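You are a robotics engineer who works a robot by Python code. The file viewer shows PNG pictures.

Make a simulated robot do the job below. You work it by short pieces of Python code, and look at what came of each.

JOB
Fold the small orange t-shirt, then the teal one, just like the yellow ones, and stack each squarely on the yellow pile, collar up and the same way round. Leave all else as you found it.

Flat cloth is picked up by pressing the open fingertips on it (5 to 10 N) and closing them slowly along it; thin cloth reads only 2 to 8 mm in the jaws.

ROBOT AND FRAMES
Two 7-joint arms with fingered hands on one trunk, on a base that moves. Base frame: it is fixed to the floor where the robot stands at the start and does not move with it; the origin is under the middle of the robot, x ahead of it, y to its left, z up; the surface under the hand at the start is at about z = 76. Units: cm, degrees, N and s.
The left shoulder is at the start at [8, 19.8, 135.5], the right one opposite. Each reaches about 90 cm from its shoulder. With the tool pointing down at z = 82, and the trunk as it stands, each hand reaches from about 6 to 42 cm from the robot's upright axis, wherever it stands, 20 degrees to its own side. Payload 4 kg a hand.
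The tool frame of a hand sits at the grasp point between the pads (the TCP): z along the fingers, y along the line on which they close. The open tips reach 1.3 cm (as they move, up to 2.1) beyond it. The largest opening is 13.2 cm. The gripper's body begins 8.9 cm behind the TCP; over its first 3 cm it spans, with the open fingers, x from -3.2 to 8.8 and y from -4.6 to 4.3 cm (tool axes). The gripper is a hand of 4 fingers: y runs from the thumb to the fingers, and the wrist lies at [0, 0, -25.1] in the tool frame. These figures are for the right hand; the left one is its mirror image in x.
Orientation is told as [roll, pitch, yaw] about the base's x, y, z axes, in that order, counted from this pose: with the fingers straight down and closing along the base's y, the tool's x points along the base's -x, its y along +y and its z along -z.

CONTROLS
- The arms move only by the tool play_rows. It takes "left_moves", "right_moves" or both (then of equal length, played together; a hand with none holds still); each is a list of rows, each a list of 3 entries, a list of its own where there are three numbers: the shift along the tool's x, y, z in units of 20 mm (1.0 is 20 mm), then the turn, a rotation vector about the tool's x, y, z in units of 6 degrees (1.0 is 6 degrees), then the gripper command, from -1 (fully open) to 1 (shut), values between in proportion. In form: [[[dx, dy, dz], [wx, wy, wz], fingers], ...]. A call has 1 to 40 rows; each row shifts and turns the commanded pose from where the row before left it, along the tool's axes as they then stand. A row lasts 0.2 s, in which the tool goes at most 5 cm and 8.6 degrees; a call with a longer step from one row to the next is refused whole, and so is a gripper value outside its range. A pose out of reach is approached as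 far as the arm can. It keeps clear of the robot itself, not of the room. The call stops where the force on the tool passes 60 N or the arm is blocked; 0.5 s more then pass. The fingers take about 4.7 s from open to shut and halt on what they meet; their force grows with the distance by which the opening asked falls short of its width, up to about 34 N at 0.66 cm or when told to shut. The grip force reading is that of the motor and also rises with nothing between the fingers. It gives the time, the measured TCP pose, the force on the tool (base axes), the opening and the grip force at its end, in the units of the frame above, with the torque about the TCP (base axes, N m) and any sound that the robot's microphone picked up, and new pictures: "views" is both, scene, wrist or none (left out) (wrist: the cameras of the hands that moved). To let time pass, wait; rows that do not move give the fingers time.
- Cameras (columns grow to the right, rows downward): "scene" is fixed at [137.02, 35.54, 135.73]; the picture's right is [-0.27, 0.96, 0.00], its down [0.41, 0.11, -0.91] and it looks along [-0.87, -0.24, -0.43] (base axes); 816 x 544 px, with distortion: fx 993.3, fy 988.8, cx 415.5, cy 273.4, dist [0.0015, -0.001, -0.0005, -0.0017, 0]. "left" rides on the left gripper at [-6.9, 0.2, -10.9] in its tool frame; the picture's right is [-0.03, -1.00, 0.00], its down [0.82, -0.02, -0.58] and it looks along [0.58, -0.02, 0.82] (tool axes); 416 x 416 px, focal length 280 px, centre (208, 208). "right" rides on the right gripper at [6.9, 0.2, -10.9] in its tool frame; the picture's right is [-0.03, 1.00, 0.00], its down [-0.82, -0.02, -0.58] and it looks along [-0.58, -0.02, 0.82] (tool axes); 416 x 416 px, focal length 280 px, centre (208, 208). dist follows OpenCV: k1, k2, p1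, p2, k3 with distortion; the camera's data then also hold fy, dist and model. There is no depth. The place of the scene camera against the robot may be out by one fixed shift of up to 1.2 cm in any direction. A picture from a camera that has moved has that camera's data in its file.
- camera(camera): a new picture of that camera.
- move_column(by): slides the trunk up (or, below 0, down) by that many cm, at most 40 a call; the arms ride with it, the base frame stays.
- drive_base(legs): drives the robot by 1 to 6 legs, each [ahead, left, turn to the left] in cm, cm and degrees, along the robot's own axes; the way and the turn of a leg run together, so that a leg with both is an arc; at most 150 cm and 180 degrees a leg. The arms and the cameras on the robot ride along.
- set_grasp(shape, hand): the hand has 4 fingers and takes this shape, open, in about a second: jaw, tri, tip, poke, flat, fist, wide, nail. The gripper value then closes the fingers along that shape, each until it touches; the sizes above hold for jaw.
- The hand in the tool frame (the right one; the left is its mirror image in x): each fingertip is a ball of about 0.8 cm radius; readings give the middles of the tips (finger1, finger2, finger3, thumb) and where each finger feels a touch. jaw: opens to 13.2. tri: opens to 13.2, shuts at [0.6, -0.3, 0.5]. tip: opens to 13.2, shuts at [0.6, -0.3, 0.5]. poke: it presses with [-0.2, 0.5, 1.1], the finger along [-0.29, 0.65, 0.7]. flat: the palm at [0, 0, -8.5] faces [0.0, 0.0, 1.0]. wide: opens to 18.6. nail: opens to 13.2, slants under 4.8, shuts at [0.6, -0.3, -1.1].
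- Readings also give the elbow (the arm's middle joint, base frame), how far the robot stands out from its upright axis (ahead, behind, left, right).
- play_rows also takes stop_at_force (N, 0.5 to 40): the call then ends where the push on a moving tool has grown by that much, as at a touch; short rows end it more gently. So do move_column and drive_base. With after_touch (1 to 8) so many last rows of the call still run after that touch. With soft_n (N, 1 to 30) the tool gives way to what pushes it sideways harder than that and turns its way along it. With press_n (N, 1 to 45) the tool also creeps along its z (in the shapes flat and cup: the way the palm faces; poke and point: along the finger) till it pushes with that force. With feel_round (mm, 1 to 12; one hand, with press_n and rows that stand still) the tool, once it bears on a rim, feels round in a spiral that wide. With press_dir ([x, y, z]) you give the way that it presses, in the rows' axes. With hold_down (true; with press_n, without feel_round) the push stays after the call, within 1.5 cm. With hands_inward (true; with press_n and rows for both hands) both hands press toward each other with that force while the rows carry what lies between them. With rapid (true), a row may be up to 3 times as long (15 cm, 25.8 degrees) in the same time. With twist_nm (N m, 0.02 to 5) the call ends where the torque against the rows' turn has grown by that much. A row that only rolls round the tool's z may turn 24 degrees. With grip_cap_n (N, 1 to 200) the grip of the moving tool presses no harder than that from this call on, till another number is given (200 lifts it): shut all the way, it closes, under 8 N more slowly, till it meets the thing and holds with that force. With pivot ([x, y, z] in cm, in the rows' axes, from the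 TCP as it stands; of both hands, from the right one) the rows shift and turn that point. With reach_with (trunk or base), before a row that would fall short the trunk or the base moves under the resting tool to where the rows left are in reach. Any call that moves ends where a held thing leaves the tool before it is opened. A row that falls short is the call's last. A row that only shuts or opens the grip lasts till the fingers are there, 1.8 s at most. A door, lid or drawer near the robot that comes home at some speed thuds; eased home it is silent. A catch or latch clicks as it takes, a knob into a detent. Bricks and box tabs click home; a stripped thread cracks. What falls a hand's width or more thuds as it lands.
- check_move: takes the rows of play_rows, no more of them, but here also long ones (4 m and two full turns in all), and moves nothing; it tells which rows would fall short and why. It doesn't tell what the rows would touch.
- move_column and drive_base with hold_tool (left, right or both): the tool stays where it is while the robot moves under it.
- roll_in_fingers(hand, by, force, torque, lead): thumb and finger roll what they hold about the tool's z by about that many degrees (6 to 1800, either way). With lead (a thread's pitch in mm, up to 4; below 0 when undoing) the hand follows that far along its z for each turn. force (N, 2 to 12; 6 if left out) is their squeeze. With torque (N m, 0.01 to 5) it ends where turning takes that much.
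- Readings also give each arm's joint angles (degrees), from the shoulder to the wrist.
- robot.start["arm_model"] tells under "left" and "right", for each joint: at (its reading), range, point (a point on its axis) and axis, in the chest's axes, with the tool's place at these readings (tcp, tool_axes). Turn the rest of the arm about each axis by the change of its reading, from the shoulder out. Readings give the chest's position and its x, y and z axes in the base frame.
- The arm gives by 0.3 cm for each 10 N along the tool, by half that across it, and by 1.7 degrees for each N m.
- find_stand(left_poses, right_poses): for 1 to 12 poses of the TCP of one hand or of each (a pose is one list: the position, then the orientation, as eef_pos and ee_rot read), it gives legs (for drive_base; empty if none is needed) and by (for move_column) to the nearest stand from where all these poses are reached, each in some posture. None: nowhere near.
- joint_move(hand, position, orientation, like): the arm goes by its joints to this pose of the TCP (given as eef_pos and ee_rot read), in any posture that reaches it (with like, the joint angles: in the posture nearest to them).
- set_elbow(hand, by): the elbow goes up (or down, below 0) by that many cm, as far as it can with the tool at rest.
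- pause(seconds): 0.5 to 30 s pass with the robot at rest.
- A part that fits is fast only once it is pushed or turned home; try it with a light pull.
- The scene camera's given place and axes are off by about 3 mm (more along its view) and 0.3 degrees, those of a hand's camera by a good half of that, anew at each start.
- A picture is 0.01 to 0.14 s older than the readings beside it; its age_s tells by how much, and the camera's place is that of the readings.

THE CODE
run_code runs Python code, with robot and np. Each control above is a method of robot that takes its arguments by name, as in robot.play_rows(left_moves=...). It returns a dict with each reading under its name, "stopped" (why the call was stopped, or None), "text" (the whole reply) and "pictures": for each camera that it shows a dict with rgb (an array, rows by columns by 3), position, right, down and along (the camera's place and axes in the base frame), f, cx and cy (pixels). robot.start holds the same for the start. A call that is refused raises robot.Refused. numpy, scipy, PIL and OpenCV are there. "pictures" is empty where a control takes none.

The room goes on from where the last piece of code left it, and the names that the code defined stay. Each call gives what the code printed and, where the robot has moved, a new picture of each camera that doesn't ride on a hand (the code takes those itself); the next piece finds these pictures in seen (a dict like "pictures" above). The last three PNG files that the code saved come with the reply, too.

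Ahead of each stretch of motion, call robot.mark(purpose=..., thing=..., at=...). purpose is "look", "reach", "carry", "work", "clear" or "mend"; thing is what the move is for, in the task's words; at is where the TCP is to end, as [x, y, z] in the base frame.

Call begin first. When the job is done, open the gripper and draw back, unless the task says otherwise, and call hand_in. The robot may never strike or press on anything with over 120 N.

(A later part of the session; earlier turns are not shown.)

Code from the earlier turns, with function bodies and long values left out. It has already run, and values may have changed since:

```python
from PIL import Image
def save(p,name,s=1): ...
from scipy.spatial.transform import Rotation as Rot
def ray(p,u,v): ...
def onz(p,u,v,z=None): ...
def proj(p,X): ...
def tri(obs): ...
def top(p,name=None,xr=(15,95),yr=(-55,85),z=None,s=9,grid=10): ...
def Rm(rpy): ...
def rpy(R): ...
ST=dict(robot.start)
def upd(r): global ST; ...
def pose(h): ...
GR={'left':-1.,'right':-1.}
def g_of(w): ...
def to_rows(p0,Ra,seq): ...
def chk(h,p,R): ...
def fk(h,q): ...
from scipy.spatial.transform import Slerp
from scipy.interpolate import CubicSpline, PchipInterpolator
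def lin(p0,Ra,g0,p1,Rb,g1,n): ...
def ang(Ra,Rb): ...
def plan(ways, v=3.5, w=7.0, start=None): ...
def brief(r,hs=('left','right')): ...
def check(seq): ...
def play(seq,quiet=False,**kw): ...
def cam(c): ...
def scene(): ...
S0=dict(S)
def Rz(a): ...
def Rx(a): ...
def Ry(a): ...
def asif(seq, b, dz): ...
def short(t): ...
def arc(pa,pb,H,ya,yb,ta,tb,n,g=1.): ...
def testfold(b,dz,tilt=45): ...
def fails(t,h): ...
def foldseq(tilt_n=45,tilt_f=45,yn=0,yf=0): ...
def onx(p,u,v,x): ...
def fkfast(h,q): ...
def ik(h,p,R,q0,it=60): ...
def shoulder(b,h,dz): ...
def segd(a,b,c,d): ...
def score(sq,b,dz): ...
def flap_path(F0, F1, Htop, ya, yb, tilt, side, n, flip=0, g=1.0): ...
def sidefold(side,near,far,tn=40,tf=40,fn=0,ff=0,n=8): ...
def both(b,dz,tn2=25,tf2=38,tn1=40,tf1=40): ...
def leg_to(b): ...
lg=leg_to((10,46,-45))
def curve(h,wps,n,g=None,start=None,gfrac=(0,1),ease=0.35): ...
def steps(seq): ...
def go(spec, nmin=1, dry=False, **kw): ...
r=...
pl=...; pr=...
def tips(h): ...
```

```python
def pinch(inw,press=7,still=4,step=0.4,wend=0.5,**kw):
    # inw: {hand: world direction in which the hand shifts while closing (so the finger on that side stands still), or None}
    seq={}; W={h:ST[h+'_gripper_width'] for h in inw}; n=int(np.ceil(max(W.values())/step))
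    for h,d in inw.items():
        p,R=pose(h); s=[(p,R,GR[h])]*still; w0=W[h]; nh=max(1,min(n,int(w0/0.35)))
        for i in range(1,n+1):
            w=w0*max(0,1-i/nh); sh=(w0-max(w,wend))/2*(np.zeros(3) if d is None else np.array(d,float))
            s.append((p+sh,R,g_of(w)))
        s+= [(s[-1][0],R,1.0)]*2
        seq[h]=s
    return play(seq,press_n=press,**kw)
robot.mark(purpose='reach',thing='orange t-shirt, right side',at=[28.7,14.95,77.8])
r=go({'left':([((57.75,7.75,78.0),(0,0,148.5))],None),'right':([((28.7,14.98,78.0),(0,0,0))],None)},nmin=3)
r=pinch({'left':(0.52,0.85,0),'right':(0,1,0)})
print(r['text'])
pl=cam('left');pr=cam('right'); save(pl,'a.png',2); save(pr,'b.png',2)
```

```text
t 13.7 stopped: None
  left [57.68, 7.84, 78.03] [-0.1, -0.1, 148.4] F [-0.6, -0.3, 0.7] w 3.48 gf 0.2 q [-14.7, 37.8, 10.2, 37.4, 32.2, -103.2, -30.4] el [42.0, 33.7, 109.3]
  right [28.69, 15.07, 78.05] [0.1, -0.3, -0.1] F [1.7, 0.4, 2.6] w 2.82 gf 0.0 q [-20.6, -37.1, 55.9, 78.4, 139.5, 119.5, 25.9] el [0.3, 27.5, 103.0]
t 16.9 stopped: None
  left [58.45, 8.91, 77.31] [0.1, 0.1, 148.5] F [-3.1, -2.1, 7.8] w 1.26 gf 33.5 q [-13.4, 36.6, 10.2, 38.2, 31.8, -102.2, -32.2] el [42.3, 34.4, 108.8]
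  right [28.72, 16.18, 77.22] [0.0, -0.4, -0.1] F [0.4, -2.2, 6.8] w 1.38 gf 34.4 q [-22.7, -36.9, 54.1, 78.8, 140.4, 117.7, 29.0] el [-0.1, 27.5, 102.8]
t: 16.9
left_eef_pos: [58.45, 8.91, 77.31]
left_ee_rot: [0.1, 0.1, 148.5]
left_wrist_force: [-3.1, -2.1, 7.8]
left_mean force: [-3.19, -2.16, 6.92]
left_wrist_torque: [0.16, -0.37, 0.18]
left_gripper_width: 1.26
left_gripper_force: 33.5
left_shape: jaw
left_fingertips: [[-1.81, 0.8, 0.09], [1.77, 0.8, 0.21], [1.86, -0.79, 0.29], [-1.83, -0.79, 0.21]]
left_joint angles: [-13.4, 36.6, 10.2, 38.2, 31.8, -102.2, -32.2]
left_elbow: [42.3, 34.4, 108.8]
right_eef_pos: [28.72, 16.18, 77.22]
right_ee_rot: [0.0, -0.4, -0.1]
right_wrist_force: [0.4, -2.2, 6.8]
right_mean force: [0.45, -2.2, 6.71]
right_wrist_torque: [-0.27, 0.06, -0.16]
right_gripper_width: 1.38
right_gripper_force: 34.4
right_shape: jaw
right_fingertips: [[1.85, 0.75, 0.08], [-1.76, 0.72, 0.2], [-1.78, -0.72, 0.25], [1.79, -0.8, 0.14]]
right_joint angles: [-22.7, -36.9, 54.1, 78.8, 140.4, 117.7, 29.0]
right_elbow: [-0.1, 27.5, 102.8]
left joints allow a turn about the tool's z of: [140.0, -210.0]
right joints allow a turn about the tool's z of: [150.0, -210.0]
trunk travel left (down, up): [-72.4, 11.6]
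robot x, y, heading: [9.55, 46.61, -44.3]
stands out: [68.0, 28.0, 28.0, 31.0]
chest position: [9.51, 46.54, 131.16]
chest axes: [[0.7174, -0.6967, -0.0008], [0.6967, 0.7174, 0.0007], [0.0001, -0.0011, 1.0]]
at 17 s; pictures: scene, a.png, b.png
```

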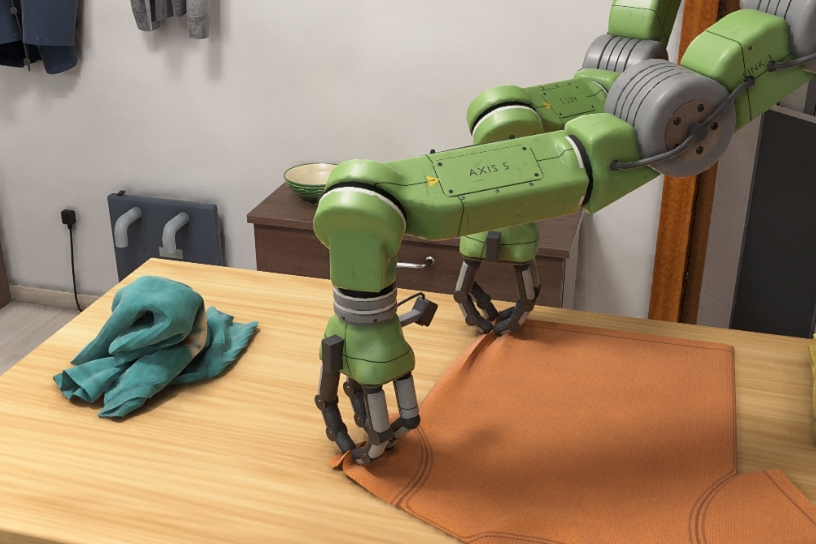

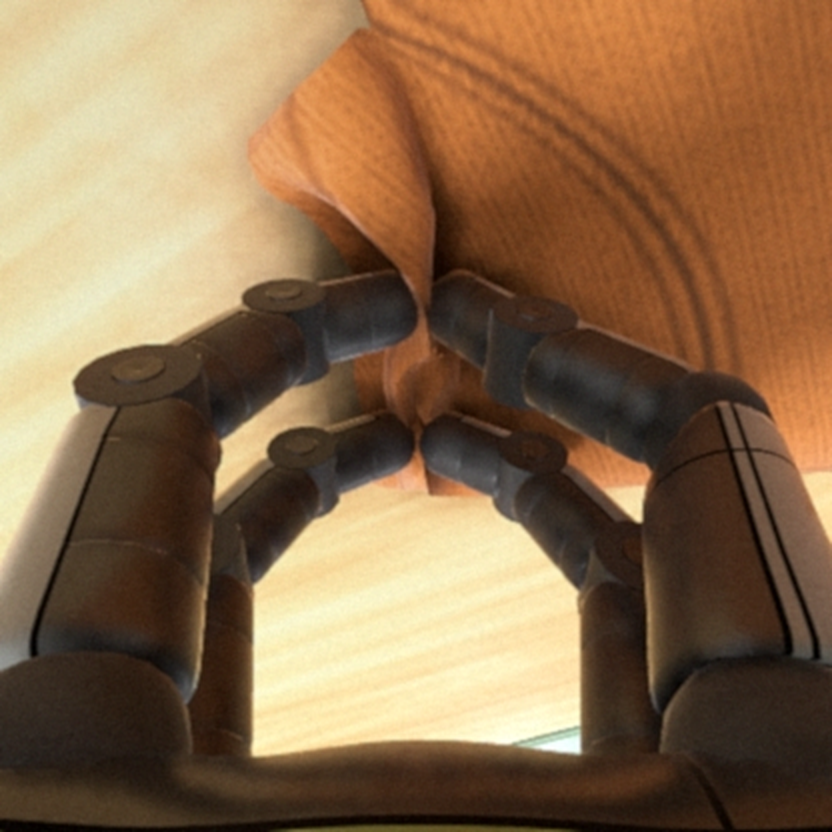

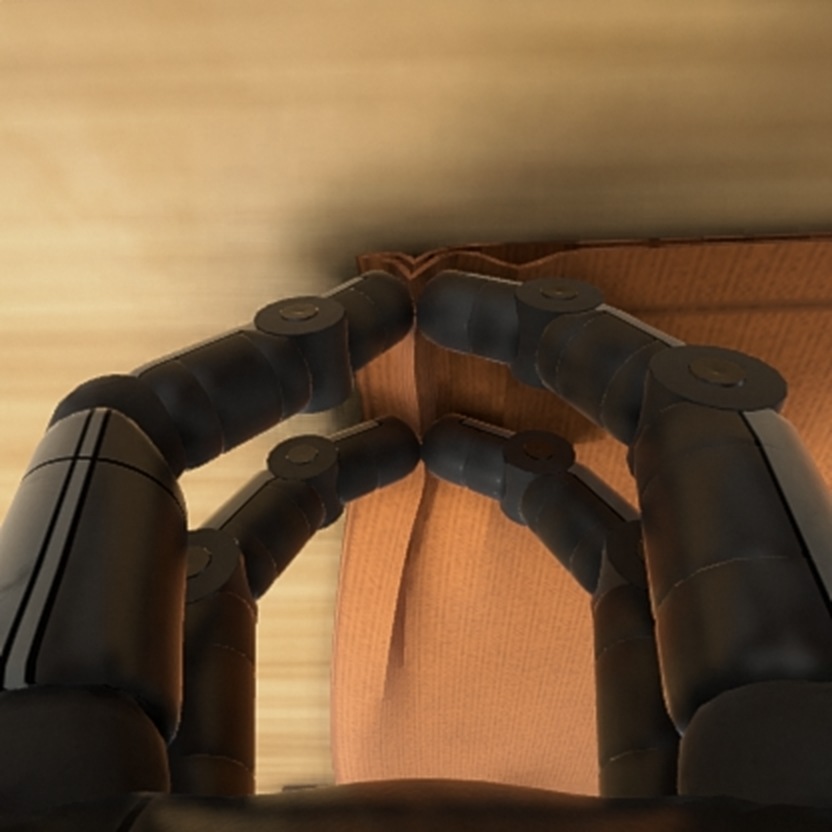

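```python
s1=scene(); top(s1,'c.png',xr=(18,75),yr=(-5,60),z=76.4,s=16,grid=5)
def Fof(h): p,R=pose(h); return p+0.5*R[:,2]
FN0=np.array([28.72,16.18,77.1]); FF0=np.array([58.45,8.91,77.1])
fold1={'right':flap_path(FN0,(28.9,23.6,78.9),2.3,0,0,40,-1,14,0),'left':flap_path(FF0,(58.3,30.2,78.9),8.0,-31.5,31.5,40,-1,14,180)}
print(steps(fold1),short(check(fold1)))
robot.mark(purpose='work',thing='orange t-shirt, right side',at=[28.9,23.9,79.3])
r=play({h:s[:8] for h,s in fold1.items()})
pl=cam('left');pr=cam('right'); save(pl,'a.png',2); save(pr,'b.png',2)
```

```text
{'right': (np.float64(0.97), np.float64(2.89), 14), 'left': (np.float64(2.23), np.float64(6.99), 14)} every row is in reach
t 19.8 stopped: None
  right [28.77, 20.91, 80.69] [-22.7, 0.2, 0.0] F [1.8, -0.6, 1.1] w 1.38 gf 33.8 q [-52.0, -41.7, 57.1, 82.3, 113.3, 124.8, 50.5] el [-1.7, 26.5, 103.4]
  left [58.4, 22.14, 86.04] [22.4, -0.2, -173.9] F [-2.3, -0.3, -0.5] w 1.23 gf 34.1 q [4.4, -14.3, 42.9, 82.3, 54.0, -115.6, -2.2] el [34.4, 50.8, 101.9]
at 20 s; pictures: scene, c.png, a.png, b.png
```

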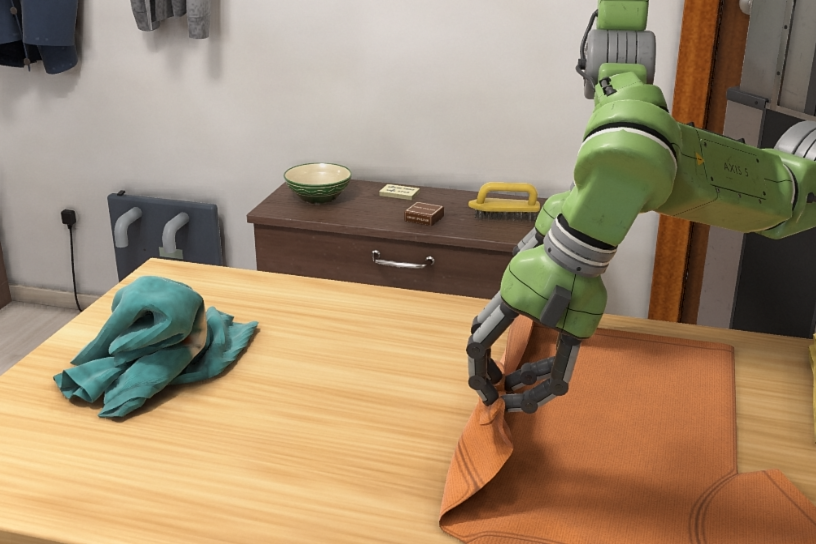

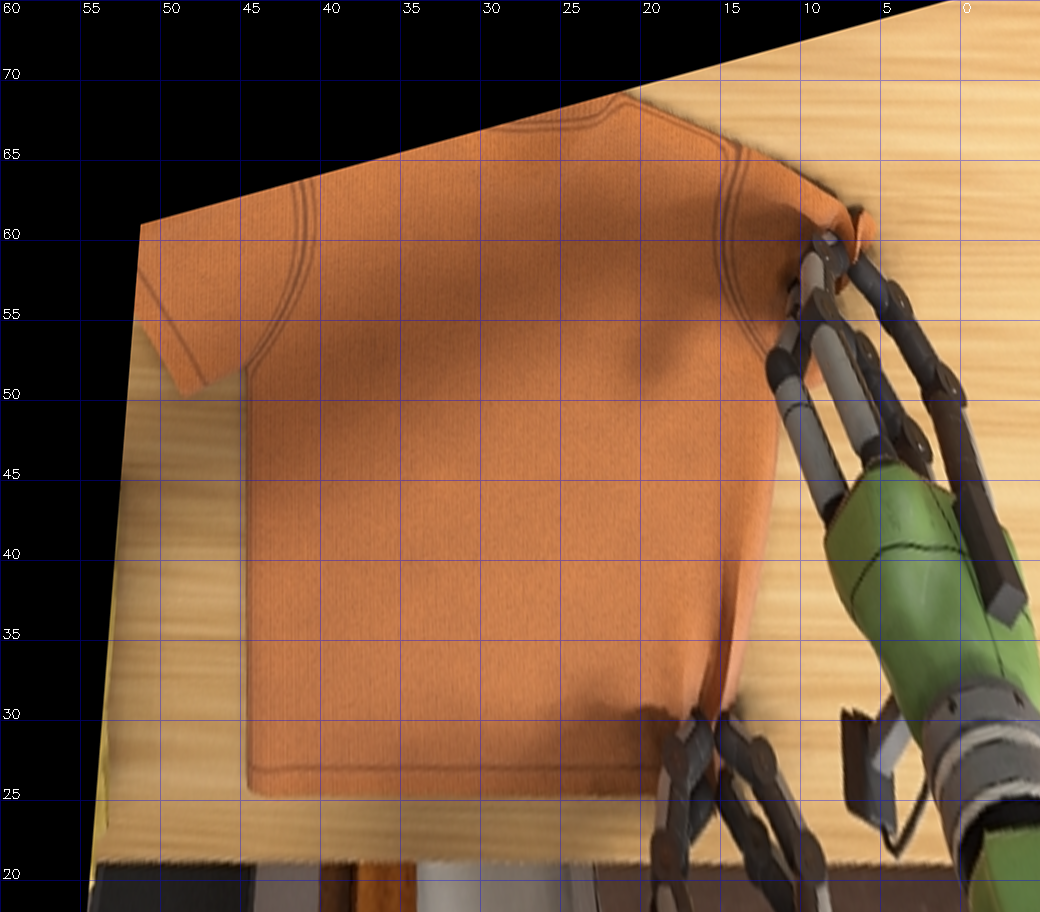

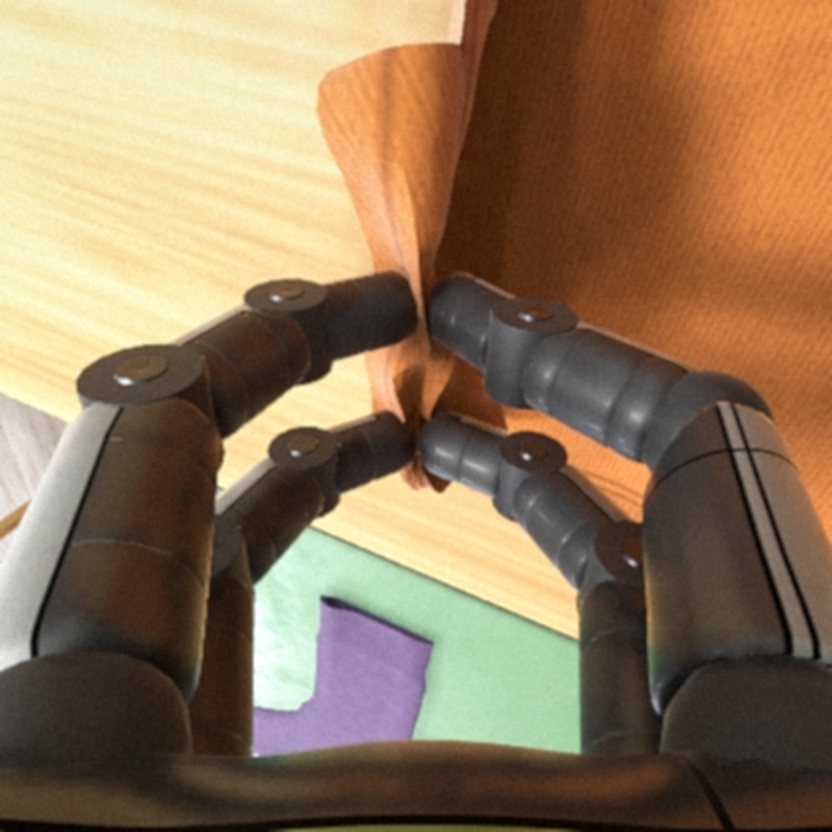

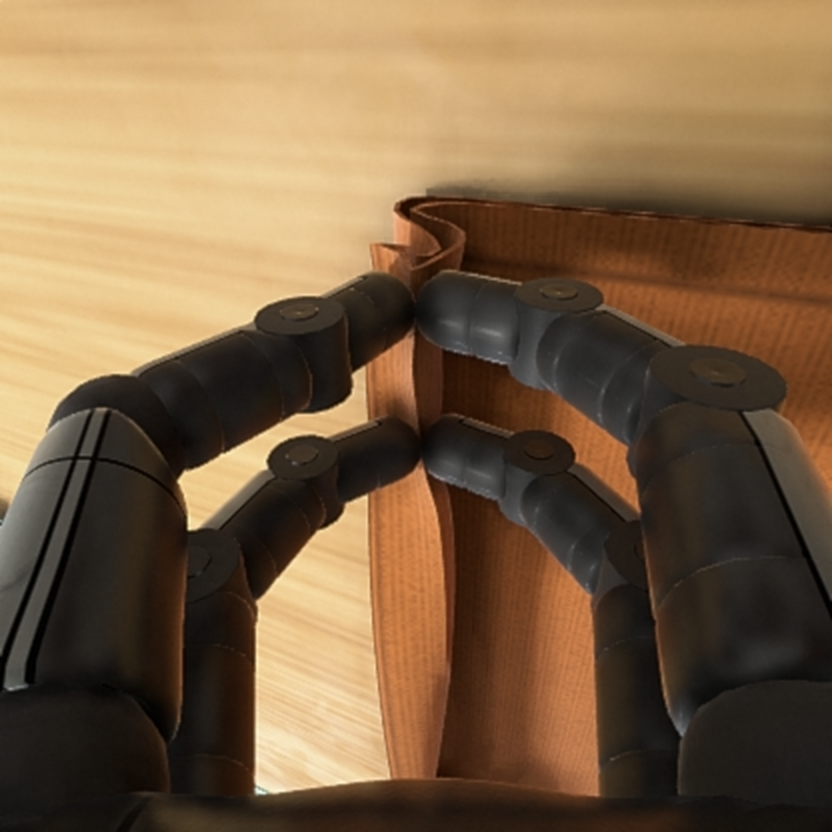

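```python
f2={'right':flap_path(FN0,(28.9,22.9,78.9),2.3,0,0,40,-1,14,0)[8:],'left':flap_path(FF0,(58.3,29.5,78.9),8.0,-31.5,31.5,40,-1,14,180)[8:]}
r=play(f2)
pl=cam('left');pr=cam('right'); save(pl,'a.png',2); save(pr,'b.png',2)
s1=scene(); top(s1,'c.png',xr=(18,75),yr=(-5,60),z=76.8,s=16,grid=5)
```

```text
t 22.6 stopped: None
  right [28.92, 23.21, 79.31] [-40.0, 0.0, 0.1] F [-1.2, 1.9, 2.6] w 1.38 gf 34.1 q [-68.6, -34.3, 54.1, 69.3, 94.4, 132.0, 61.4] el [1.1, 26.8, 102.7]
  left [58.1, 29.59, 79.25] [40.2, 0.1, -148.3] F [-2.1, 1.7, 0.7] w 1.2 gf 34.1 q [14.0, -33.0, 28.0, 98.8, 39.7, -69.1, -14.3] el [22.9, 58.8, 100.0]
at 23 s; pictures: scene, a.png, b.png, c.png
```

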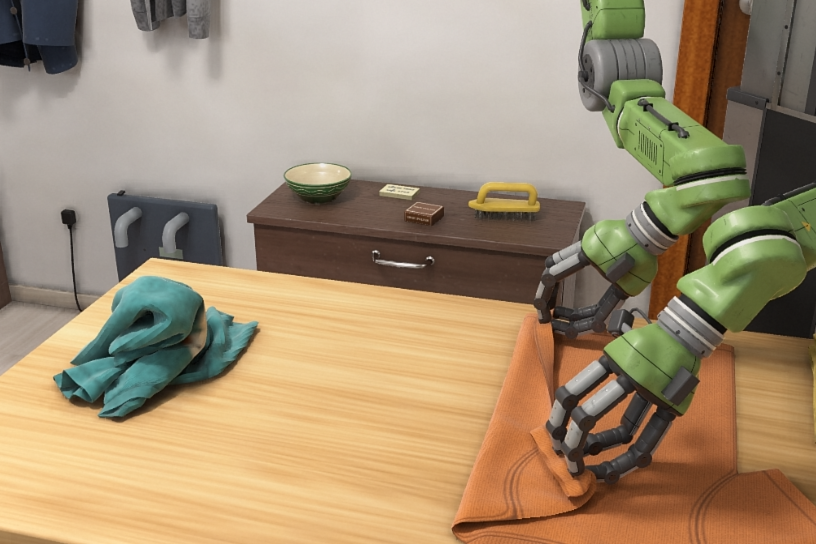

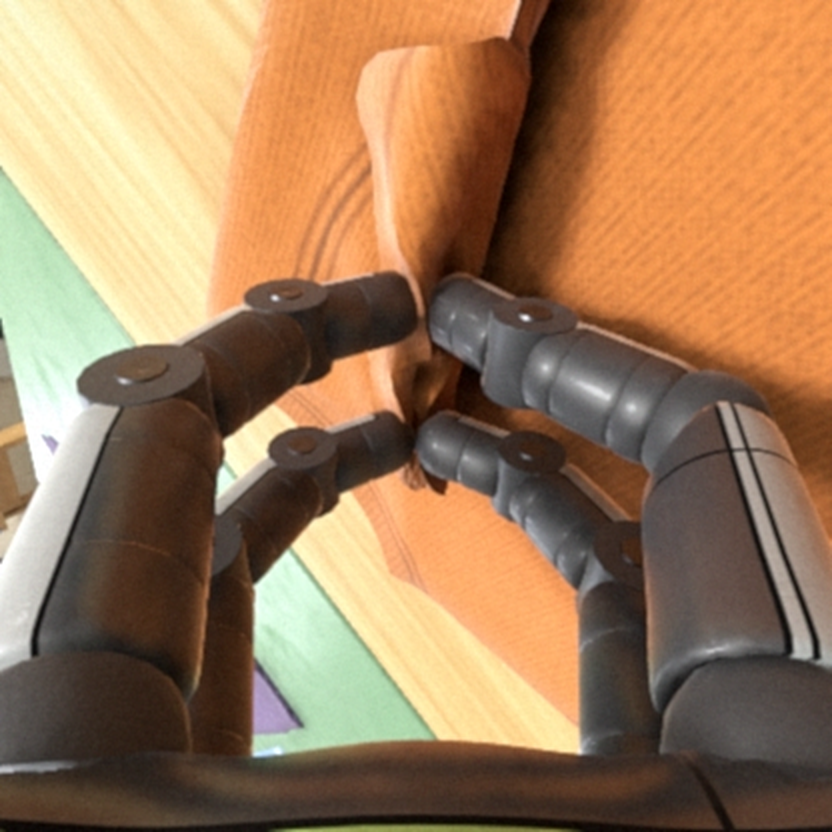

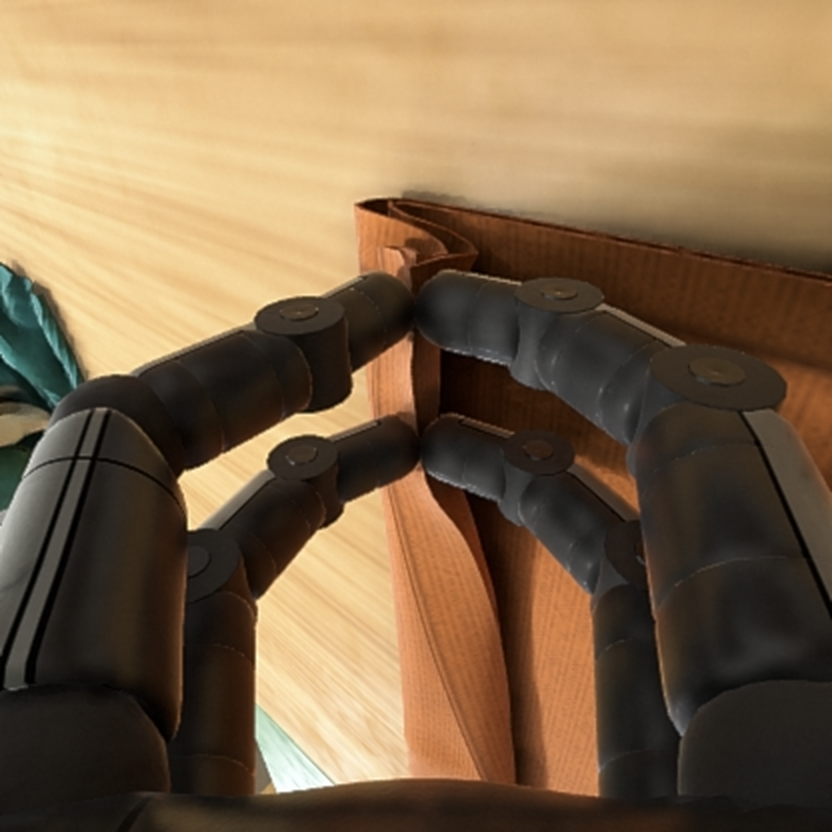

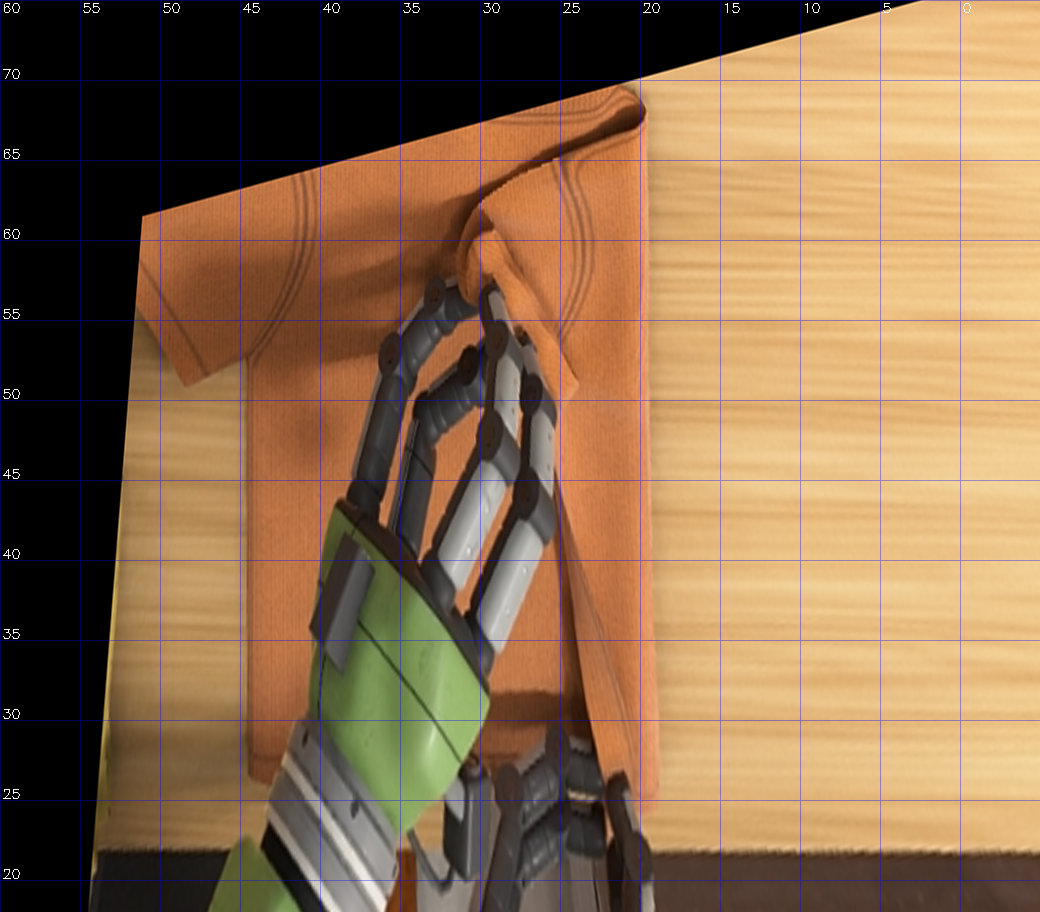

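```python
def release(hs,w=3.2,nopen=6,back=3.5,nback=3,up=0.0,lowfix=True):
    seq={}
    for h in hs:
        p,R=pose(h); yv=R[:,1]*(1 if R[2,1]>0 else -1); k=1.0 if (lowfix and abs(R[2,1])>0.15) else 0.0; s=[]
        ww=w[h] if isinstance(w,dict) else w
        for i in range(1,nopen+1):
            wi=ww*i/nopen; s.append((p+k*yv*wi/2*0.8,R,g_of(wi)))
        s.append(s[-1]); p1=s[-1][0]
        for i in range(1,nback+1): s.append((p1+(-R[:,2]*back+np.array([0,0,up]))*i/nback,R,g_of(ww)))
        seq[h]=s
    return seq
robot.mark(purpose='clear',thing='orange t-shirt',at=[28.7,36,84])
sq=release(['left','right'],w={'left':3.5,'right':3.0})
for h,wp in {'right':[((28.7,36,84.5),(-10,0,0))],'left':[((57.8,43,85),(12,0,209))]}.items():
    sq[h]+=curve(h,wp,6,start=sq[h][-1],ease=0.2)
print(steps(sq),short(check(sq)))
r=play(sq)
pl=cam('left');pr=cam('right'); save(pl,'a.png',2); save(pr,'b.png',2)
s1=scene(); top(s1,'c.png',xr=(18,75),yr=(-5,60),z=76.8,s=16,grid=5)
```

```text
{'left': (np.float64(2.31), np.float64(5.19), 16), 'right': (np.float64(2.13), np.float64(5.5), 16)} every row is in reach
t 26.4 stopped: None
  left [57.84, 43.15, 85.02] [12.4, 0.0, -151.2] F [-1.4, -1.7, -0.5] w 3.42 gf 0.0 q [28.3, -35.6, 48.0, 98.4, 54.3, -127.4, 2.5] el [26.5, 56.0, 102.2]
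  right [28.71, 36.06, 84.51] [-10.4, -0.1, -0.1] F [1.1, 0.2, 0.4] w 2.91 gf 0.0 q [-70.9, -36.8, 60.8, 82.3, 113.3, 143.6, 57.0] el [1.5, 27.0, 104.1]
at 26 s; pictures: scene, a.png, b.png, c.png
```

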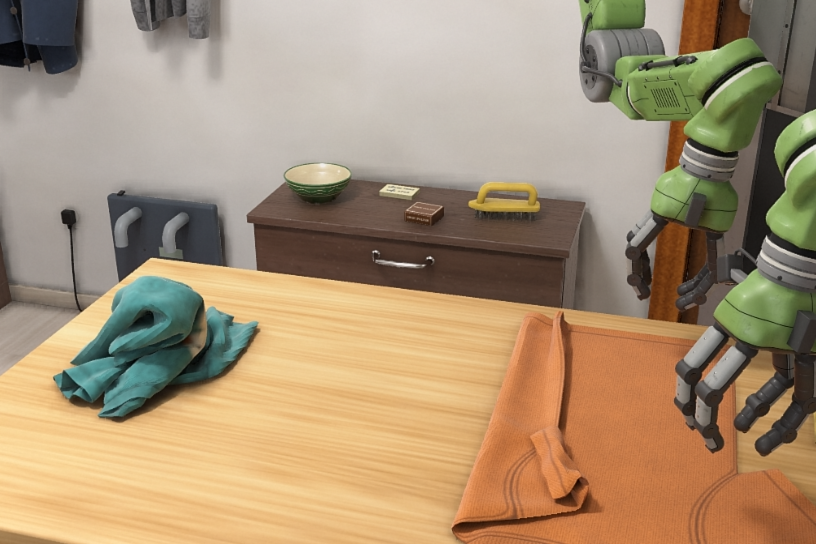

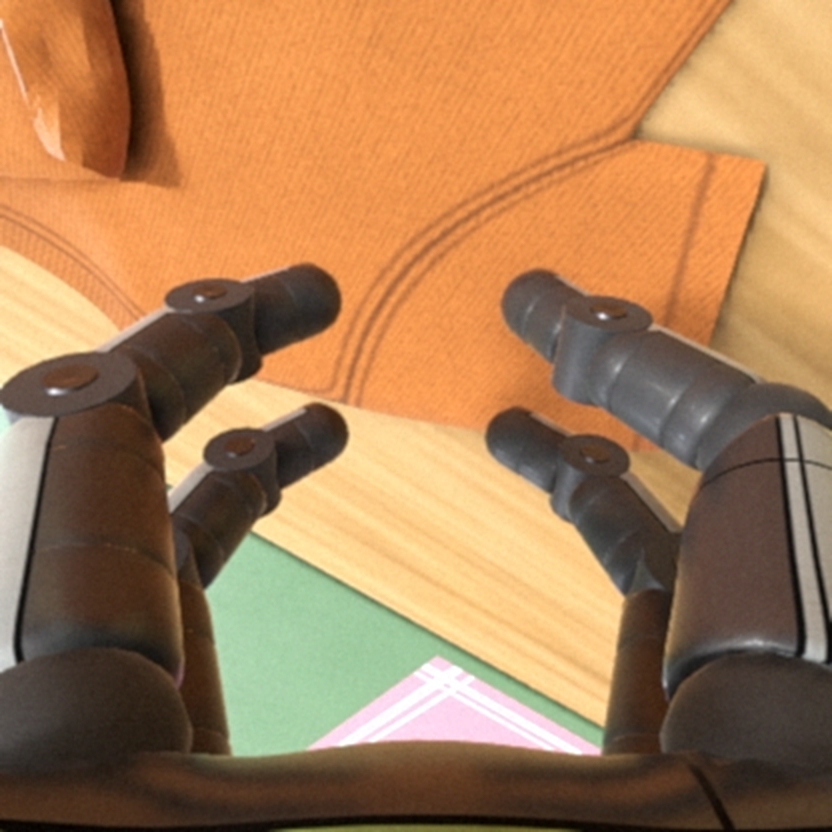

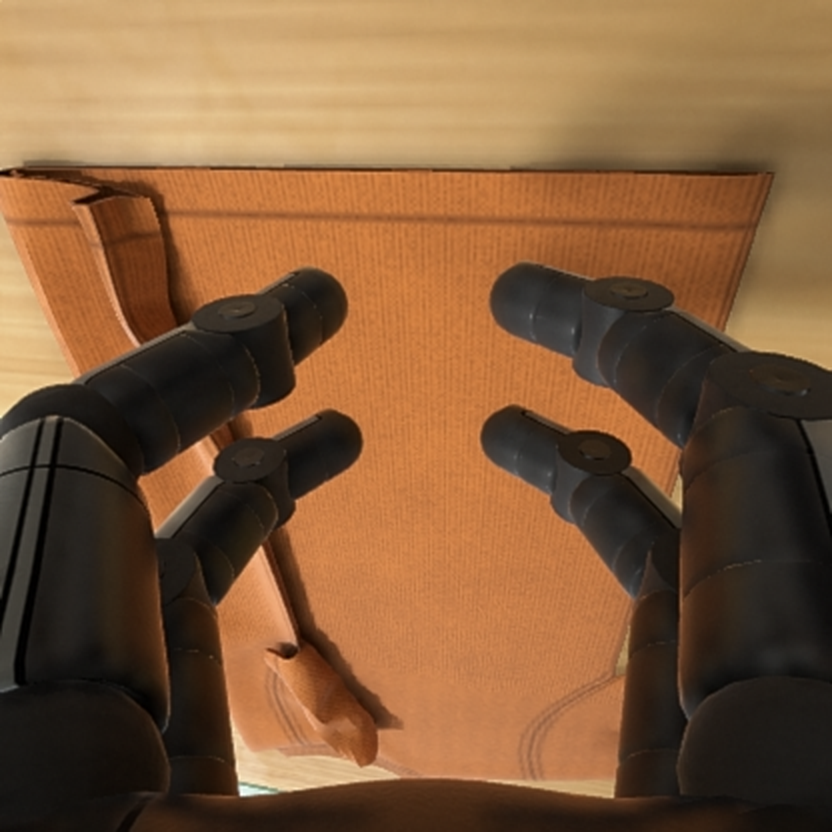

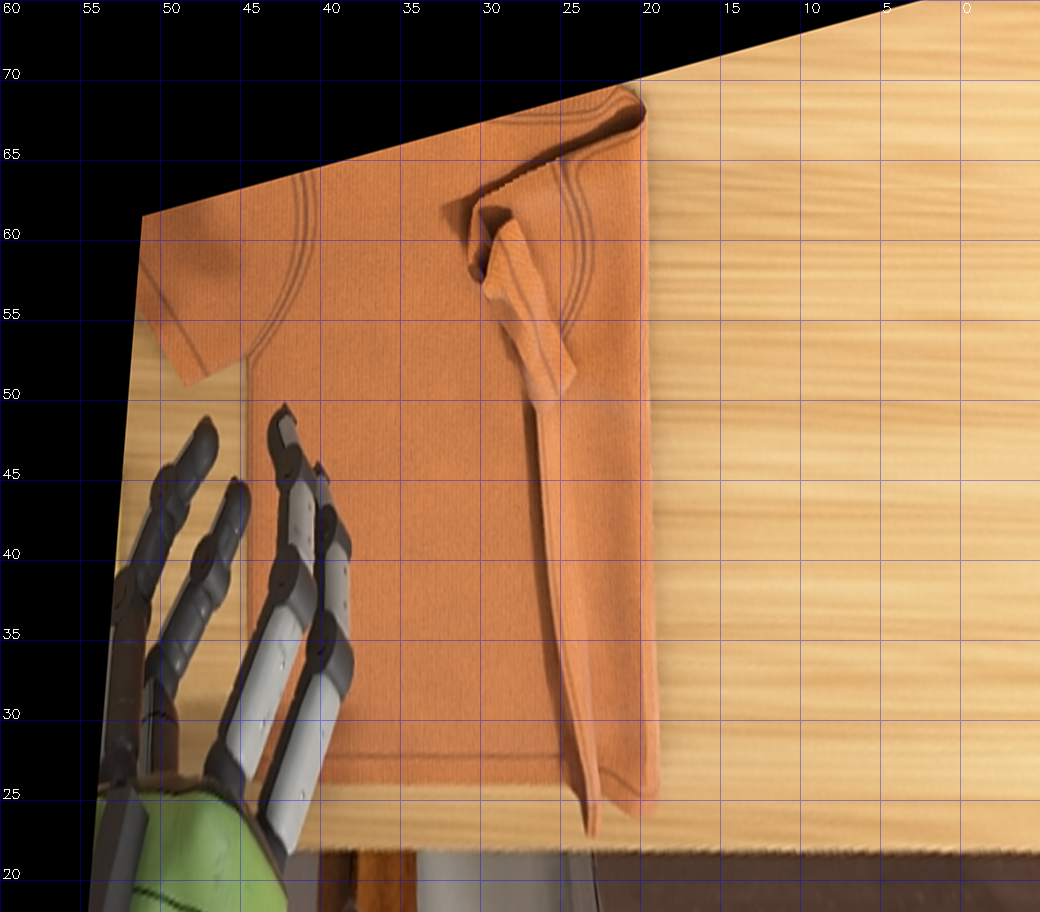

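```python
def crop(p,name,u0,v0,u1,v1,s=4):
    Image.fromarray(p['rgb'][v0:v1,u0:u1]).resize((int((u1-u0)*s),int((v1-v0)*s)),Image.BICUBIC).save(name)
def avg(c,n=6):
    ps=[scene() if c=='scene' else cam(c) for _ in range(n)]
    p=dict(ps[0]); p['rgb']=np.mean([q['rgb'].astype(float) for q in ps],0).round().astype(np.uint8); return p
s1=avg('scene'); crop(s1,'a.png',430,295,650,544,4.5)
crop(pr,'b.png',0,60,210,400,3.5)
print('hem corner',tri([(s1,562,310.5),(pr,37,101)]))
print('cuff D',tri([(s1,530,436),(pr,132.5,325)]))
```

```text
hem corner (array([26.47916177, 23.68971587, 78.7596177 ]), [0.033438248796332136, 0.0334382487963187])
cuff D (array([53.3249506 , 24.42187411, 77.71970223]), [0.21126057329640324, 0.21126057329640377])
at 26 s; pictures: a.png, b.png
```

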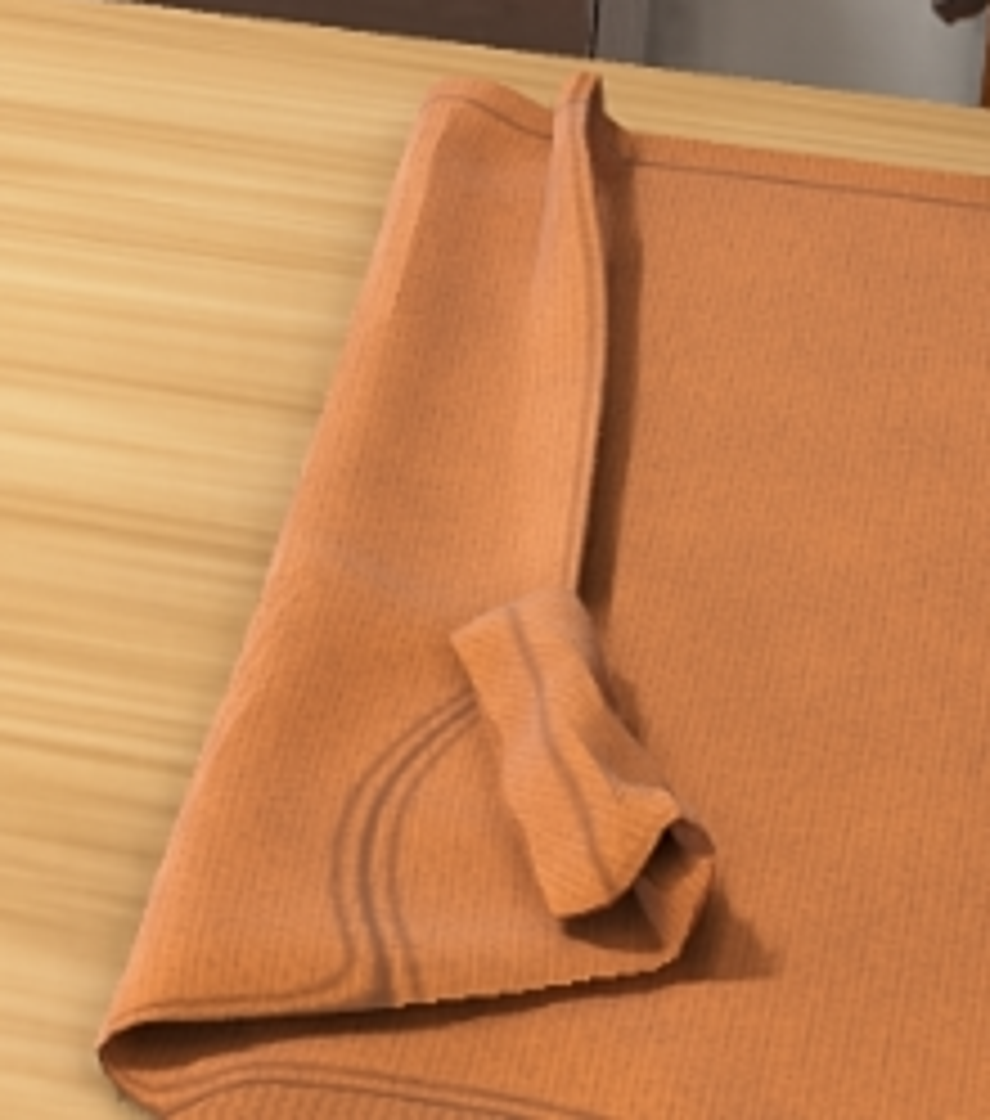

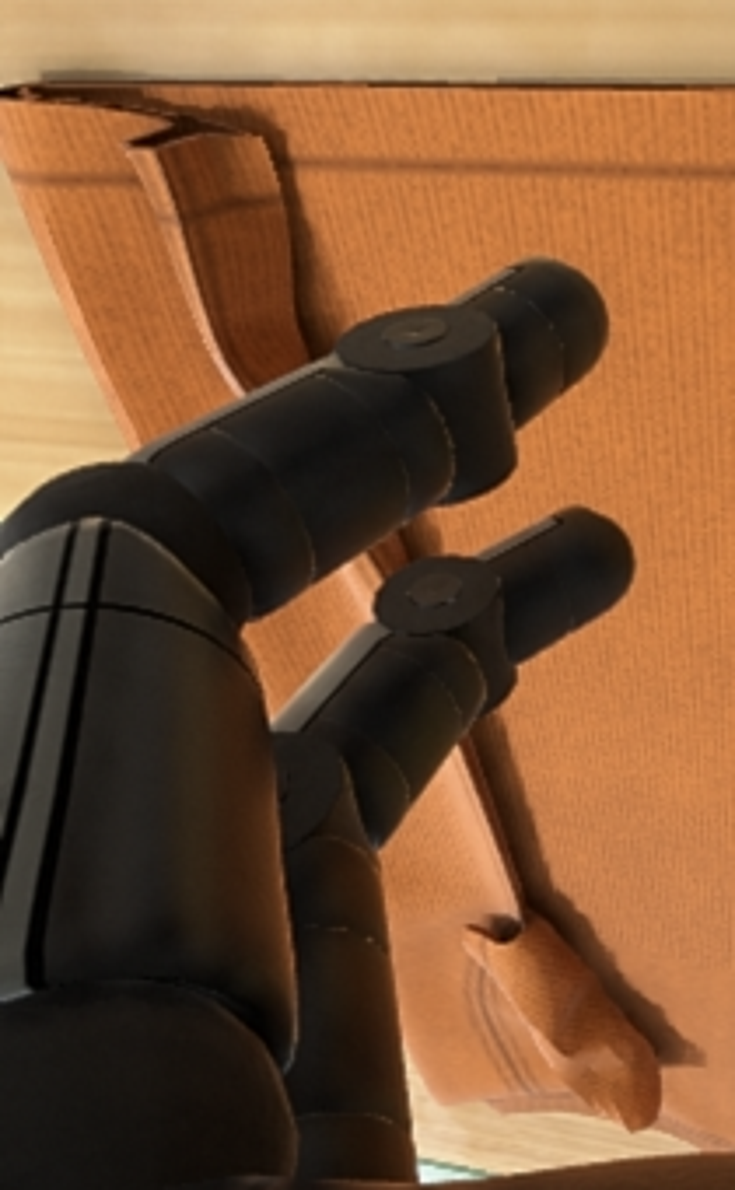

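```python
robot.mark(purpose='mend',thing='orange t-shirt, curled edges',at=[29.2,31.5,78.2])
sq={'right':curve('right',[((29.2,25,83),(0,0,0)),((29.2,23.9,80.5),None),((29.2,23.9,78.2),None)],9,g=g_of(3.0)),
    'left':curve('left',[((58.0,29.5,83.5),(0,0,203)),((58.0,28.4,81),None),((58.0,28.4,78.15),None)],9,g=g_of(5.5),gfrac=(0,0.6))}
sq['right']+=lin(*sq['right'][-1],(29.2,31.5,78.2),sq['right'][-1][1],sq['right'][-1][2],9)
sq['left']+=lin(*sq['left'][-1],(53.4,37.0,78.15),Rm((0,0,209)),sq['left'][-1][2],9)
sq['right']+=curve('right',[((29,34,81),None),((28.6,39,82.5),None)],5,start=sq['right'][-1],ease=0.1)
sq['left']+=curve('left',[((53.8,39.5,81),None),((56.5,46,83),(0,0,211))],5,g=g_of(3.3),start=sq['left'][-1],ease=0.1)
print(steps(sq),short(check(sq)))
r=play(sq)
pl=cam('left');pr=cam('right'); save(pl,'a.png',2); save(pr,'b.png',2)
s1=avg('scene',3); crop(s1,'c.png',430,295,700,544,4)
```

```text
{'right': (np.float64(2.17), np.float64(2.01), 23), 'left': (np.float64(2.62), np.float64(2.56), 23)} every row is in reach
t 31.5 stopped: None
  right [28.57, 39.03, 82.47] [0.0, 0.1, 0.0] F [1.4, -1.3, 1.3] w 2.91 gf 0.1 q [-68.2, -34.8, 53.5, 87.0, 130.4, 133.9, 64.5] el [0.8, 26.6, 102.9]
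  left [56.42, 45.99, 82.99] [-0.2, -0.1, -148.9] F [-1.6, -1.7, 0.2] w 3.33 gf 0.0 q [25.3, -35.2, 52.5, 89.8, 51.5, -136.7, 11.5] el [27.8, 55.7, 102.7]
at 31 s; pictures: scene, a.png, b.png, c.png
```

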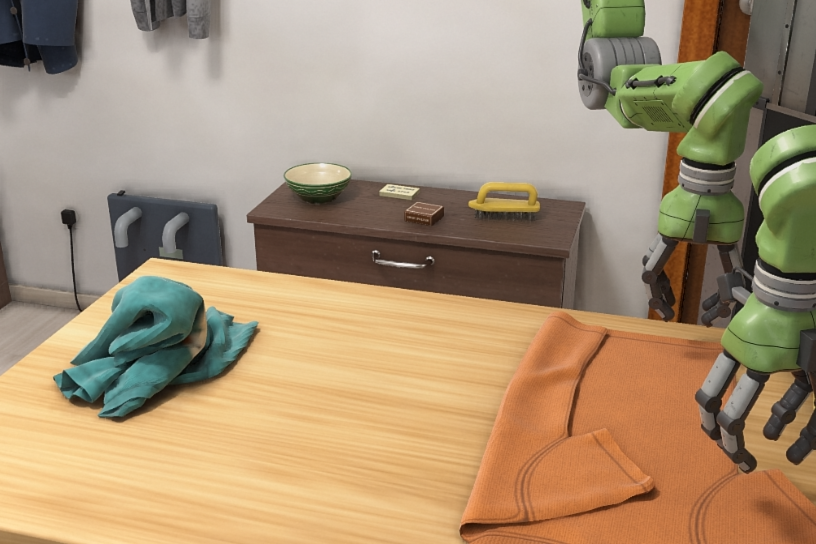

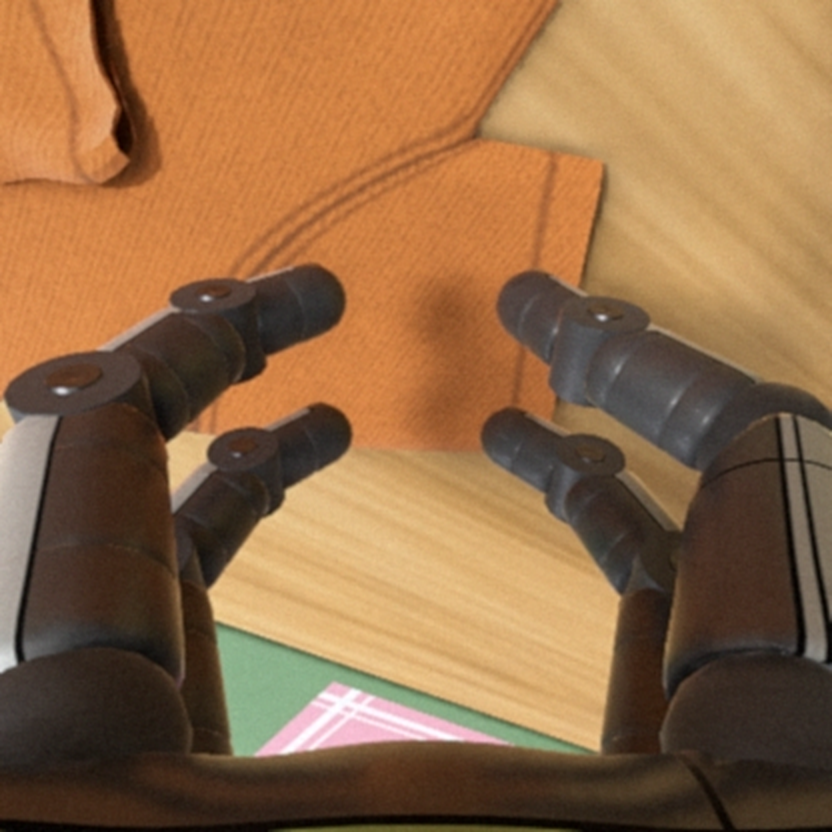

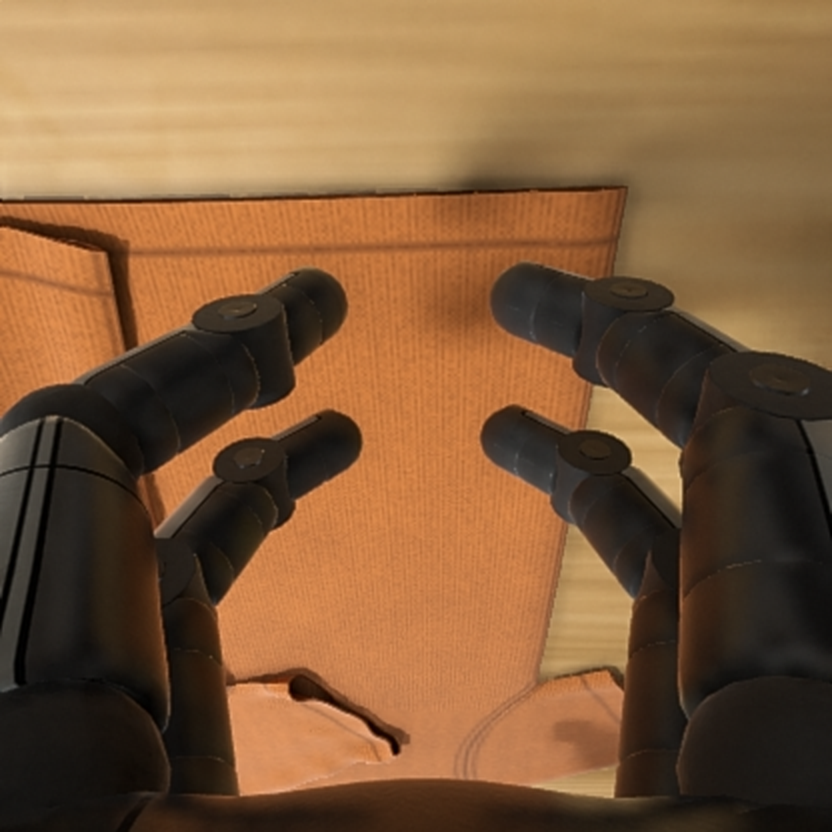

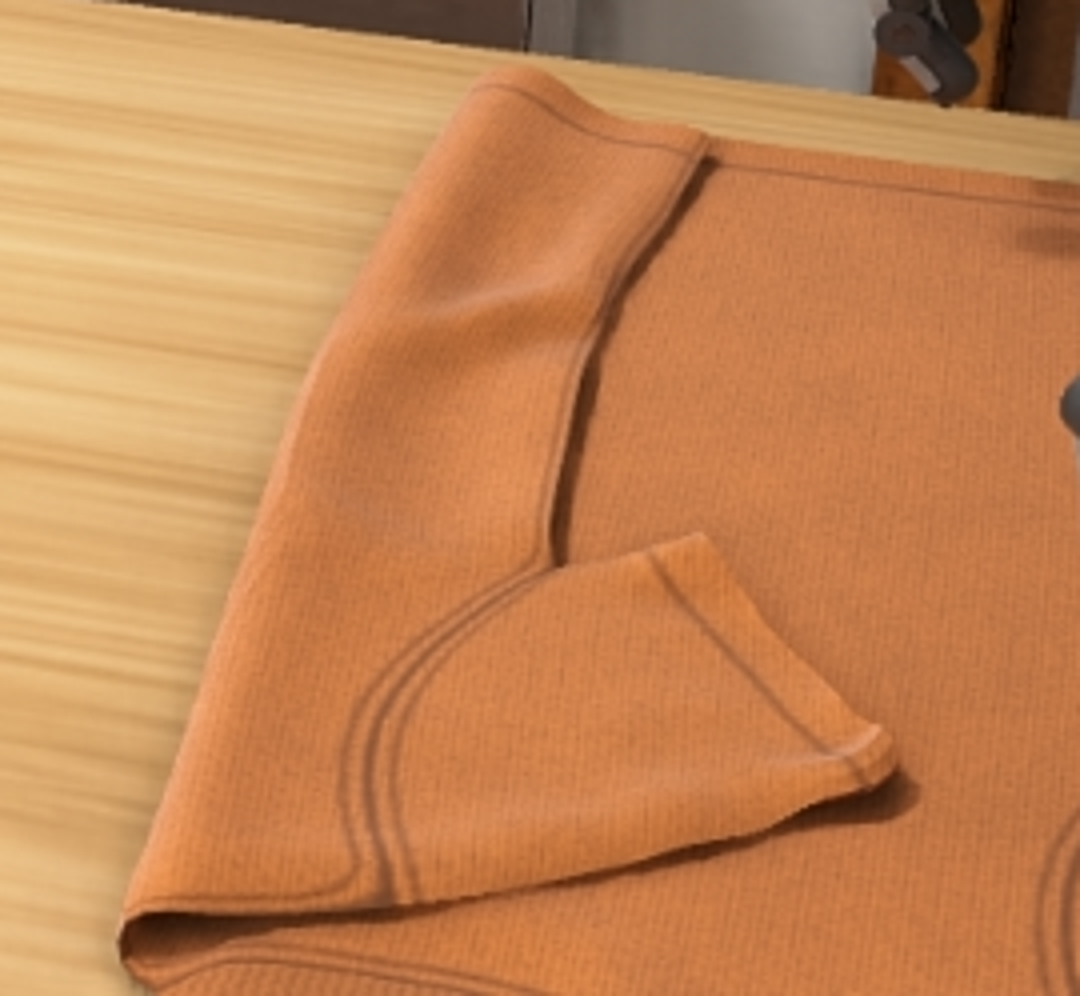

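```python
top(s1,'c.png',xr=(18,75),yr=(5,60),z=76.7,s=18,grid=5)
print('hemL',onz(pr,314,93,76.4),onz(pr,293,215,76.4),'pit',onz(pr,270,341,76.4))
print('D',onz(pl,301.5,81,76.4),'E~',onz(pl,277.5,200,76.4),onz(pl,220,225.5,76.4),'pit',onz(pl,238,69,76.4),'sh',onz(pl,105,217,76.4))
print('flap corner',tri([(pr,53,126),(s1,606.5,328)]))
print('cuff E',tri([(pl,63,80),(s1,652.5,487)]),tri([(pr,199,377),(s1,652.5,487)]))
```

```text
hemL [25.89054112 45.19621409 76.4       ] [34.68670599 45.28454597 76.4       ] pit [52.2853359  45.31439337 76.4       ]
D [50.48679629 48.64375641 76.4       ] E~ [57.56575422 52.90668532 76.4       ] [61.89691064 50.63418172 76.4       ] pit [51.95169019 45.17073866 76.4       ] sh [65.99009604 42.59102277 76.4       ]
flap corner (array([27.109634  , 29.60318812, 77.28187112]), [0.2984836679805213, 0.2984836679805238])
cuff E (array([57.55819591, 36.96614027, 77.02754371]), [0.21718705803773125, 0.217187058037732]) (array([58.13515116, 36.9326135 , 77.51279879]), [0.1839528366617842, 0.18395283666178458])
at 31 s; pictures: c.png
```

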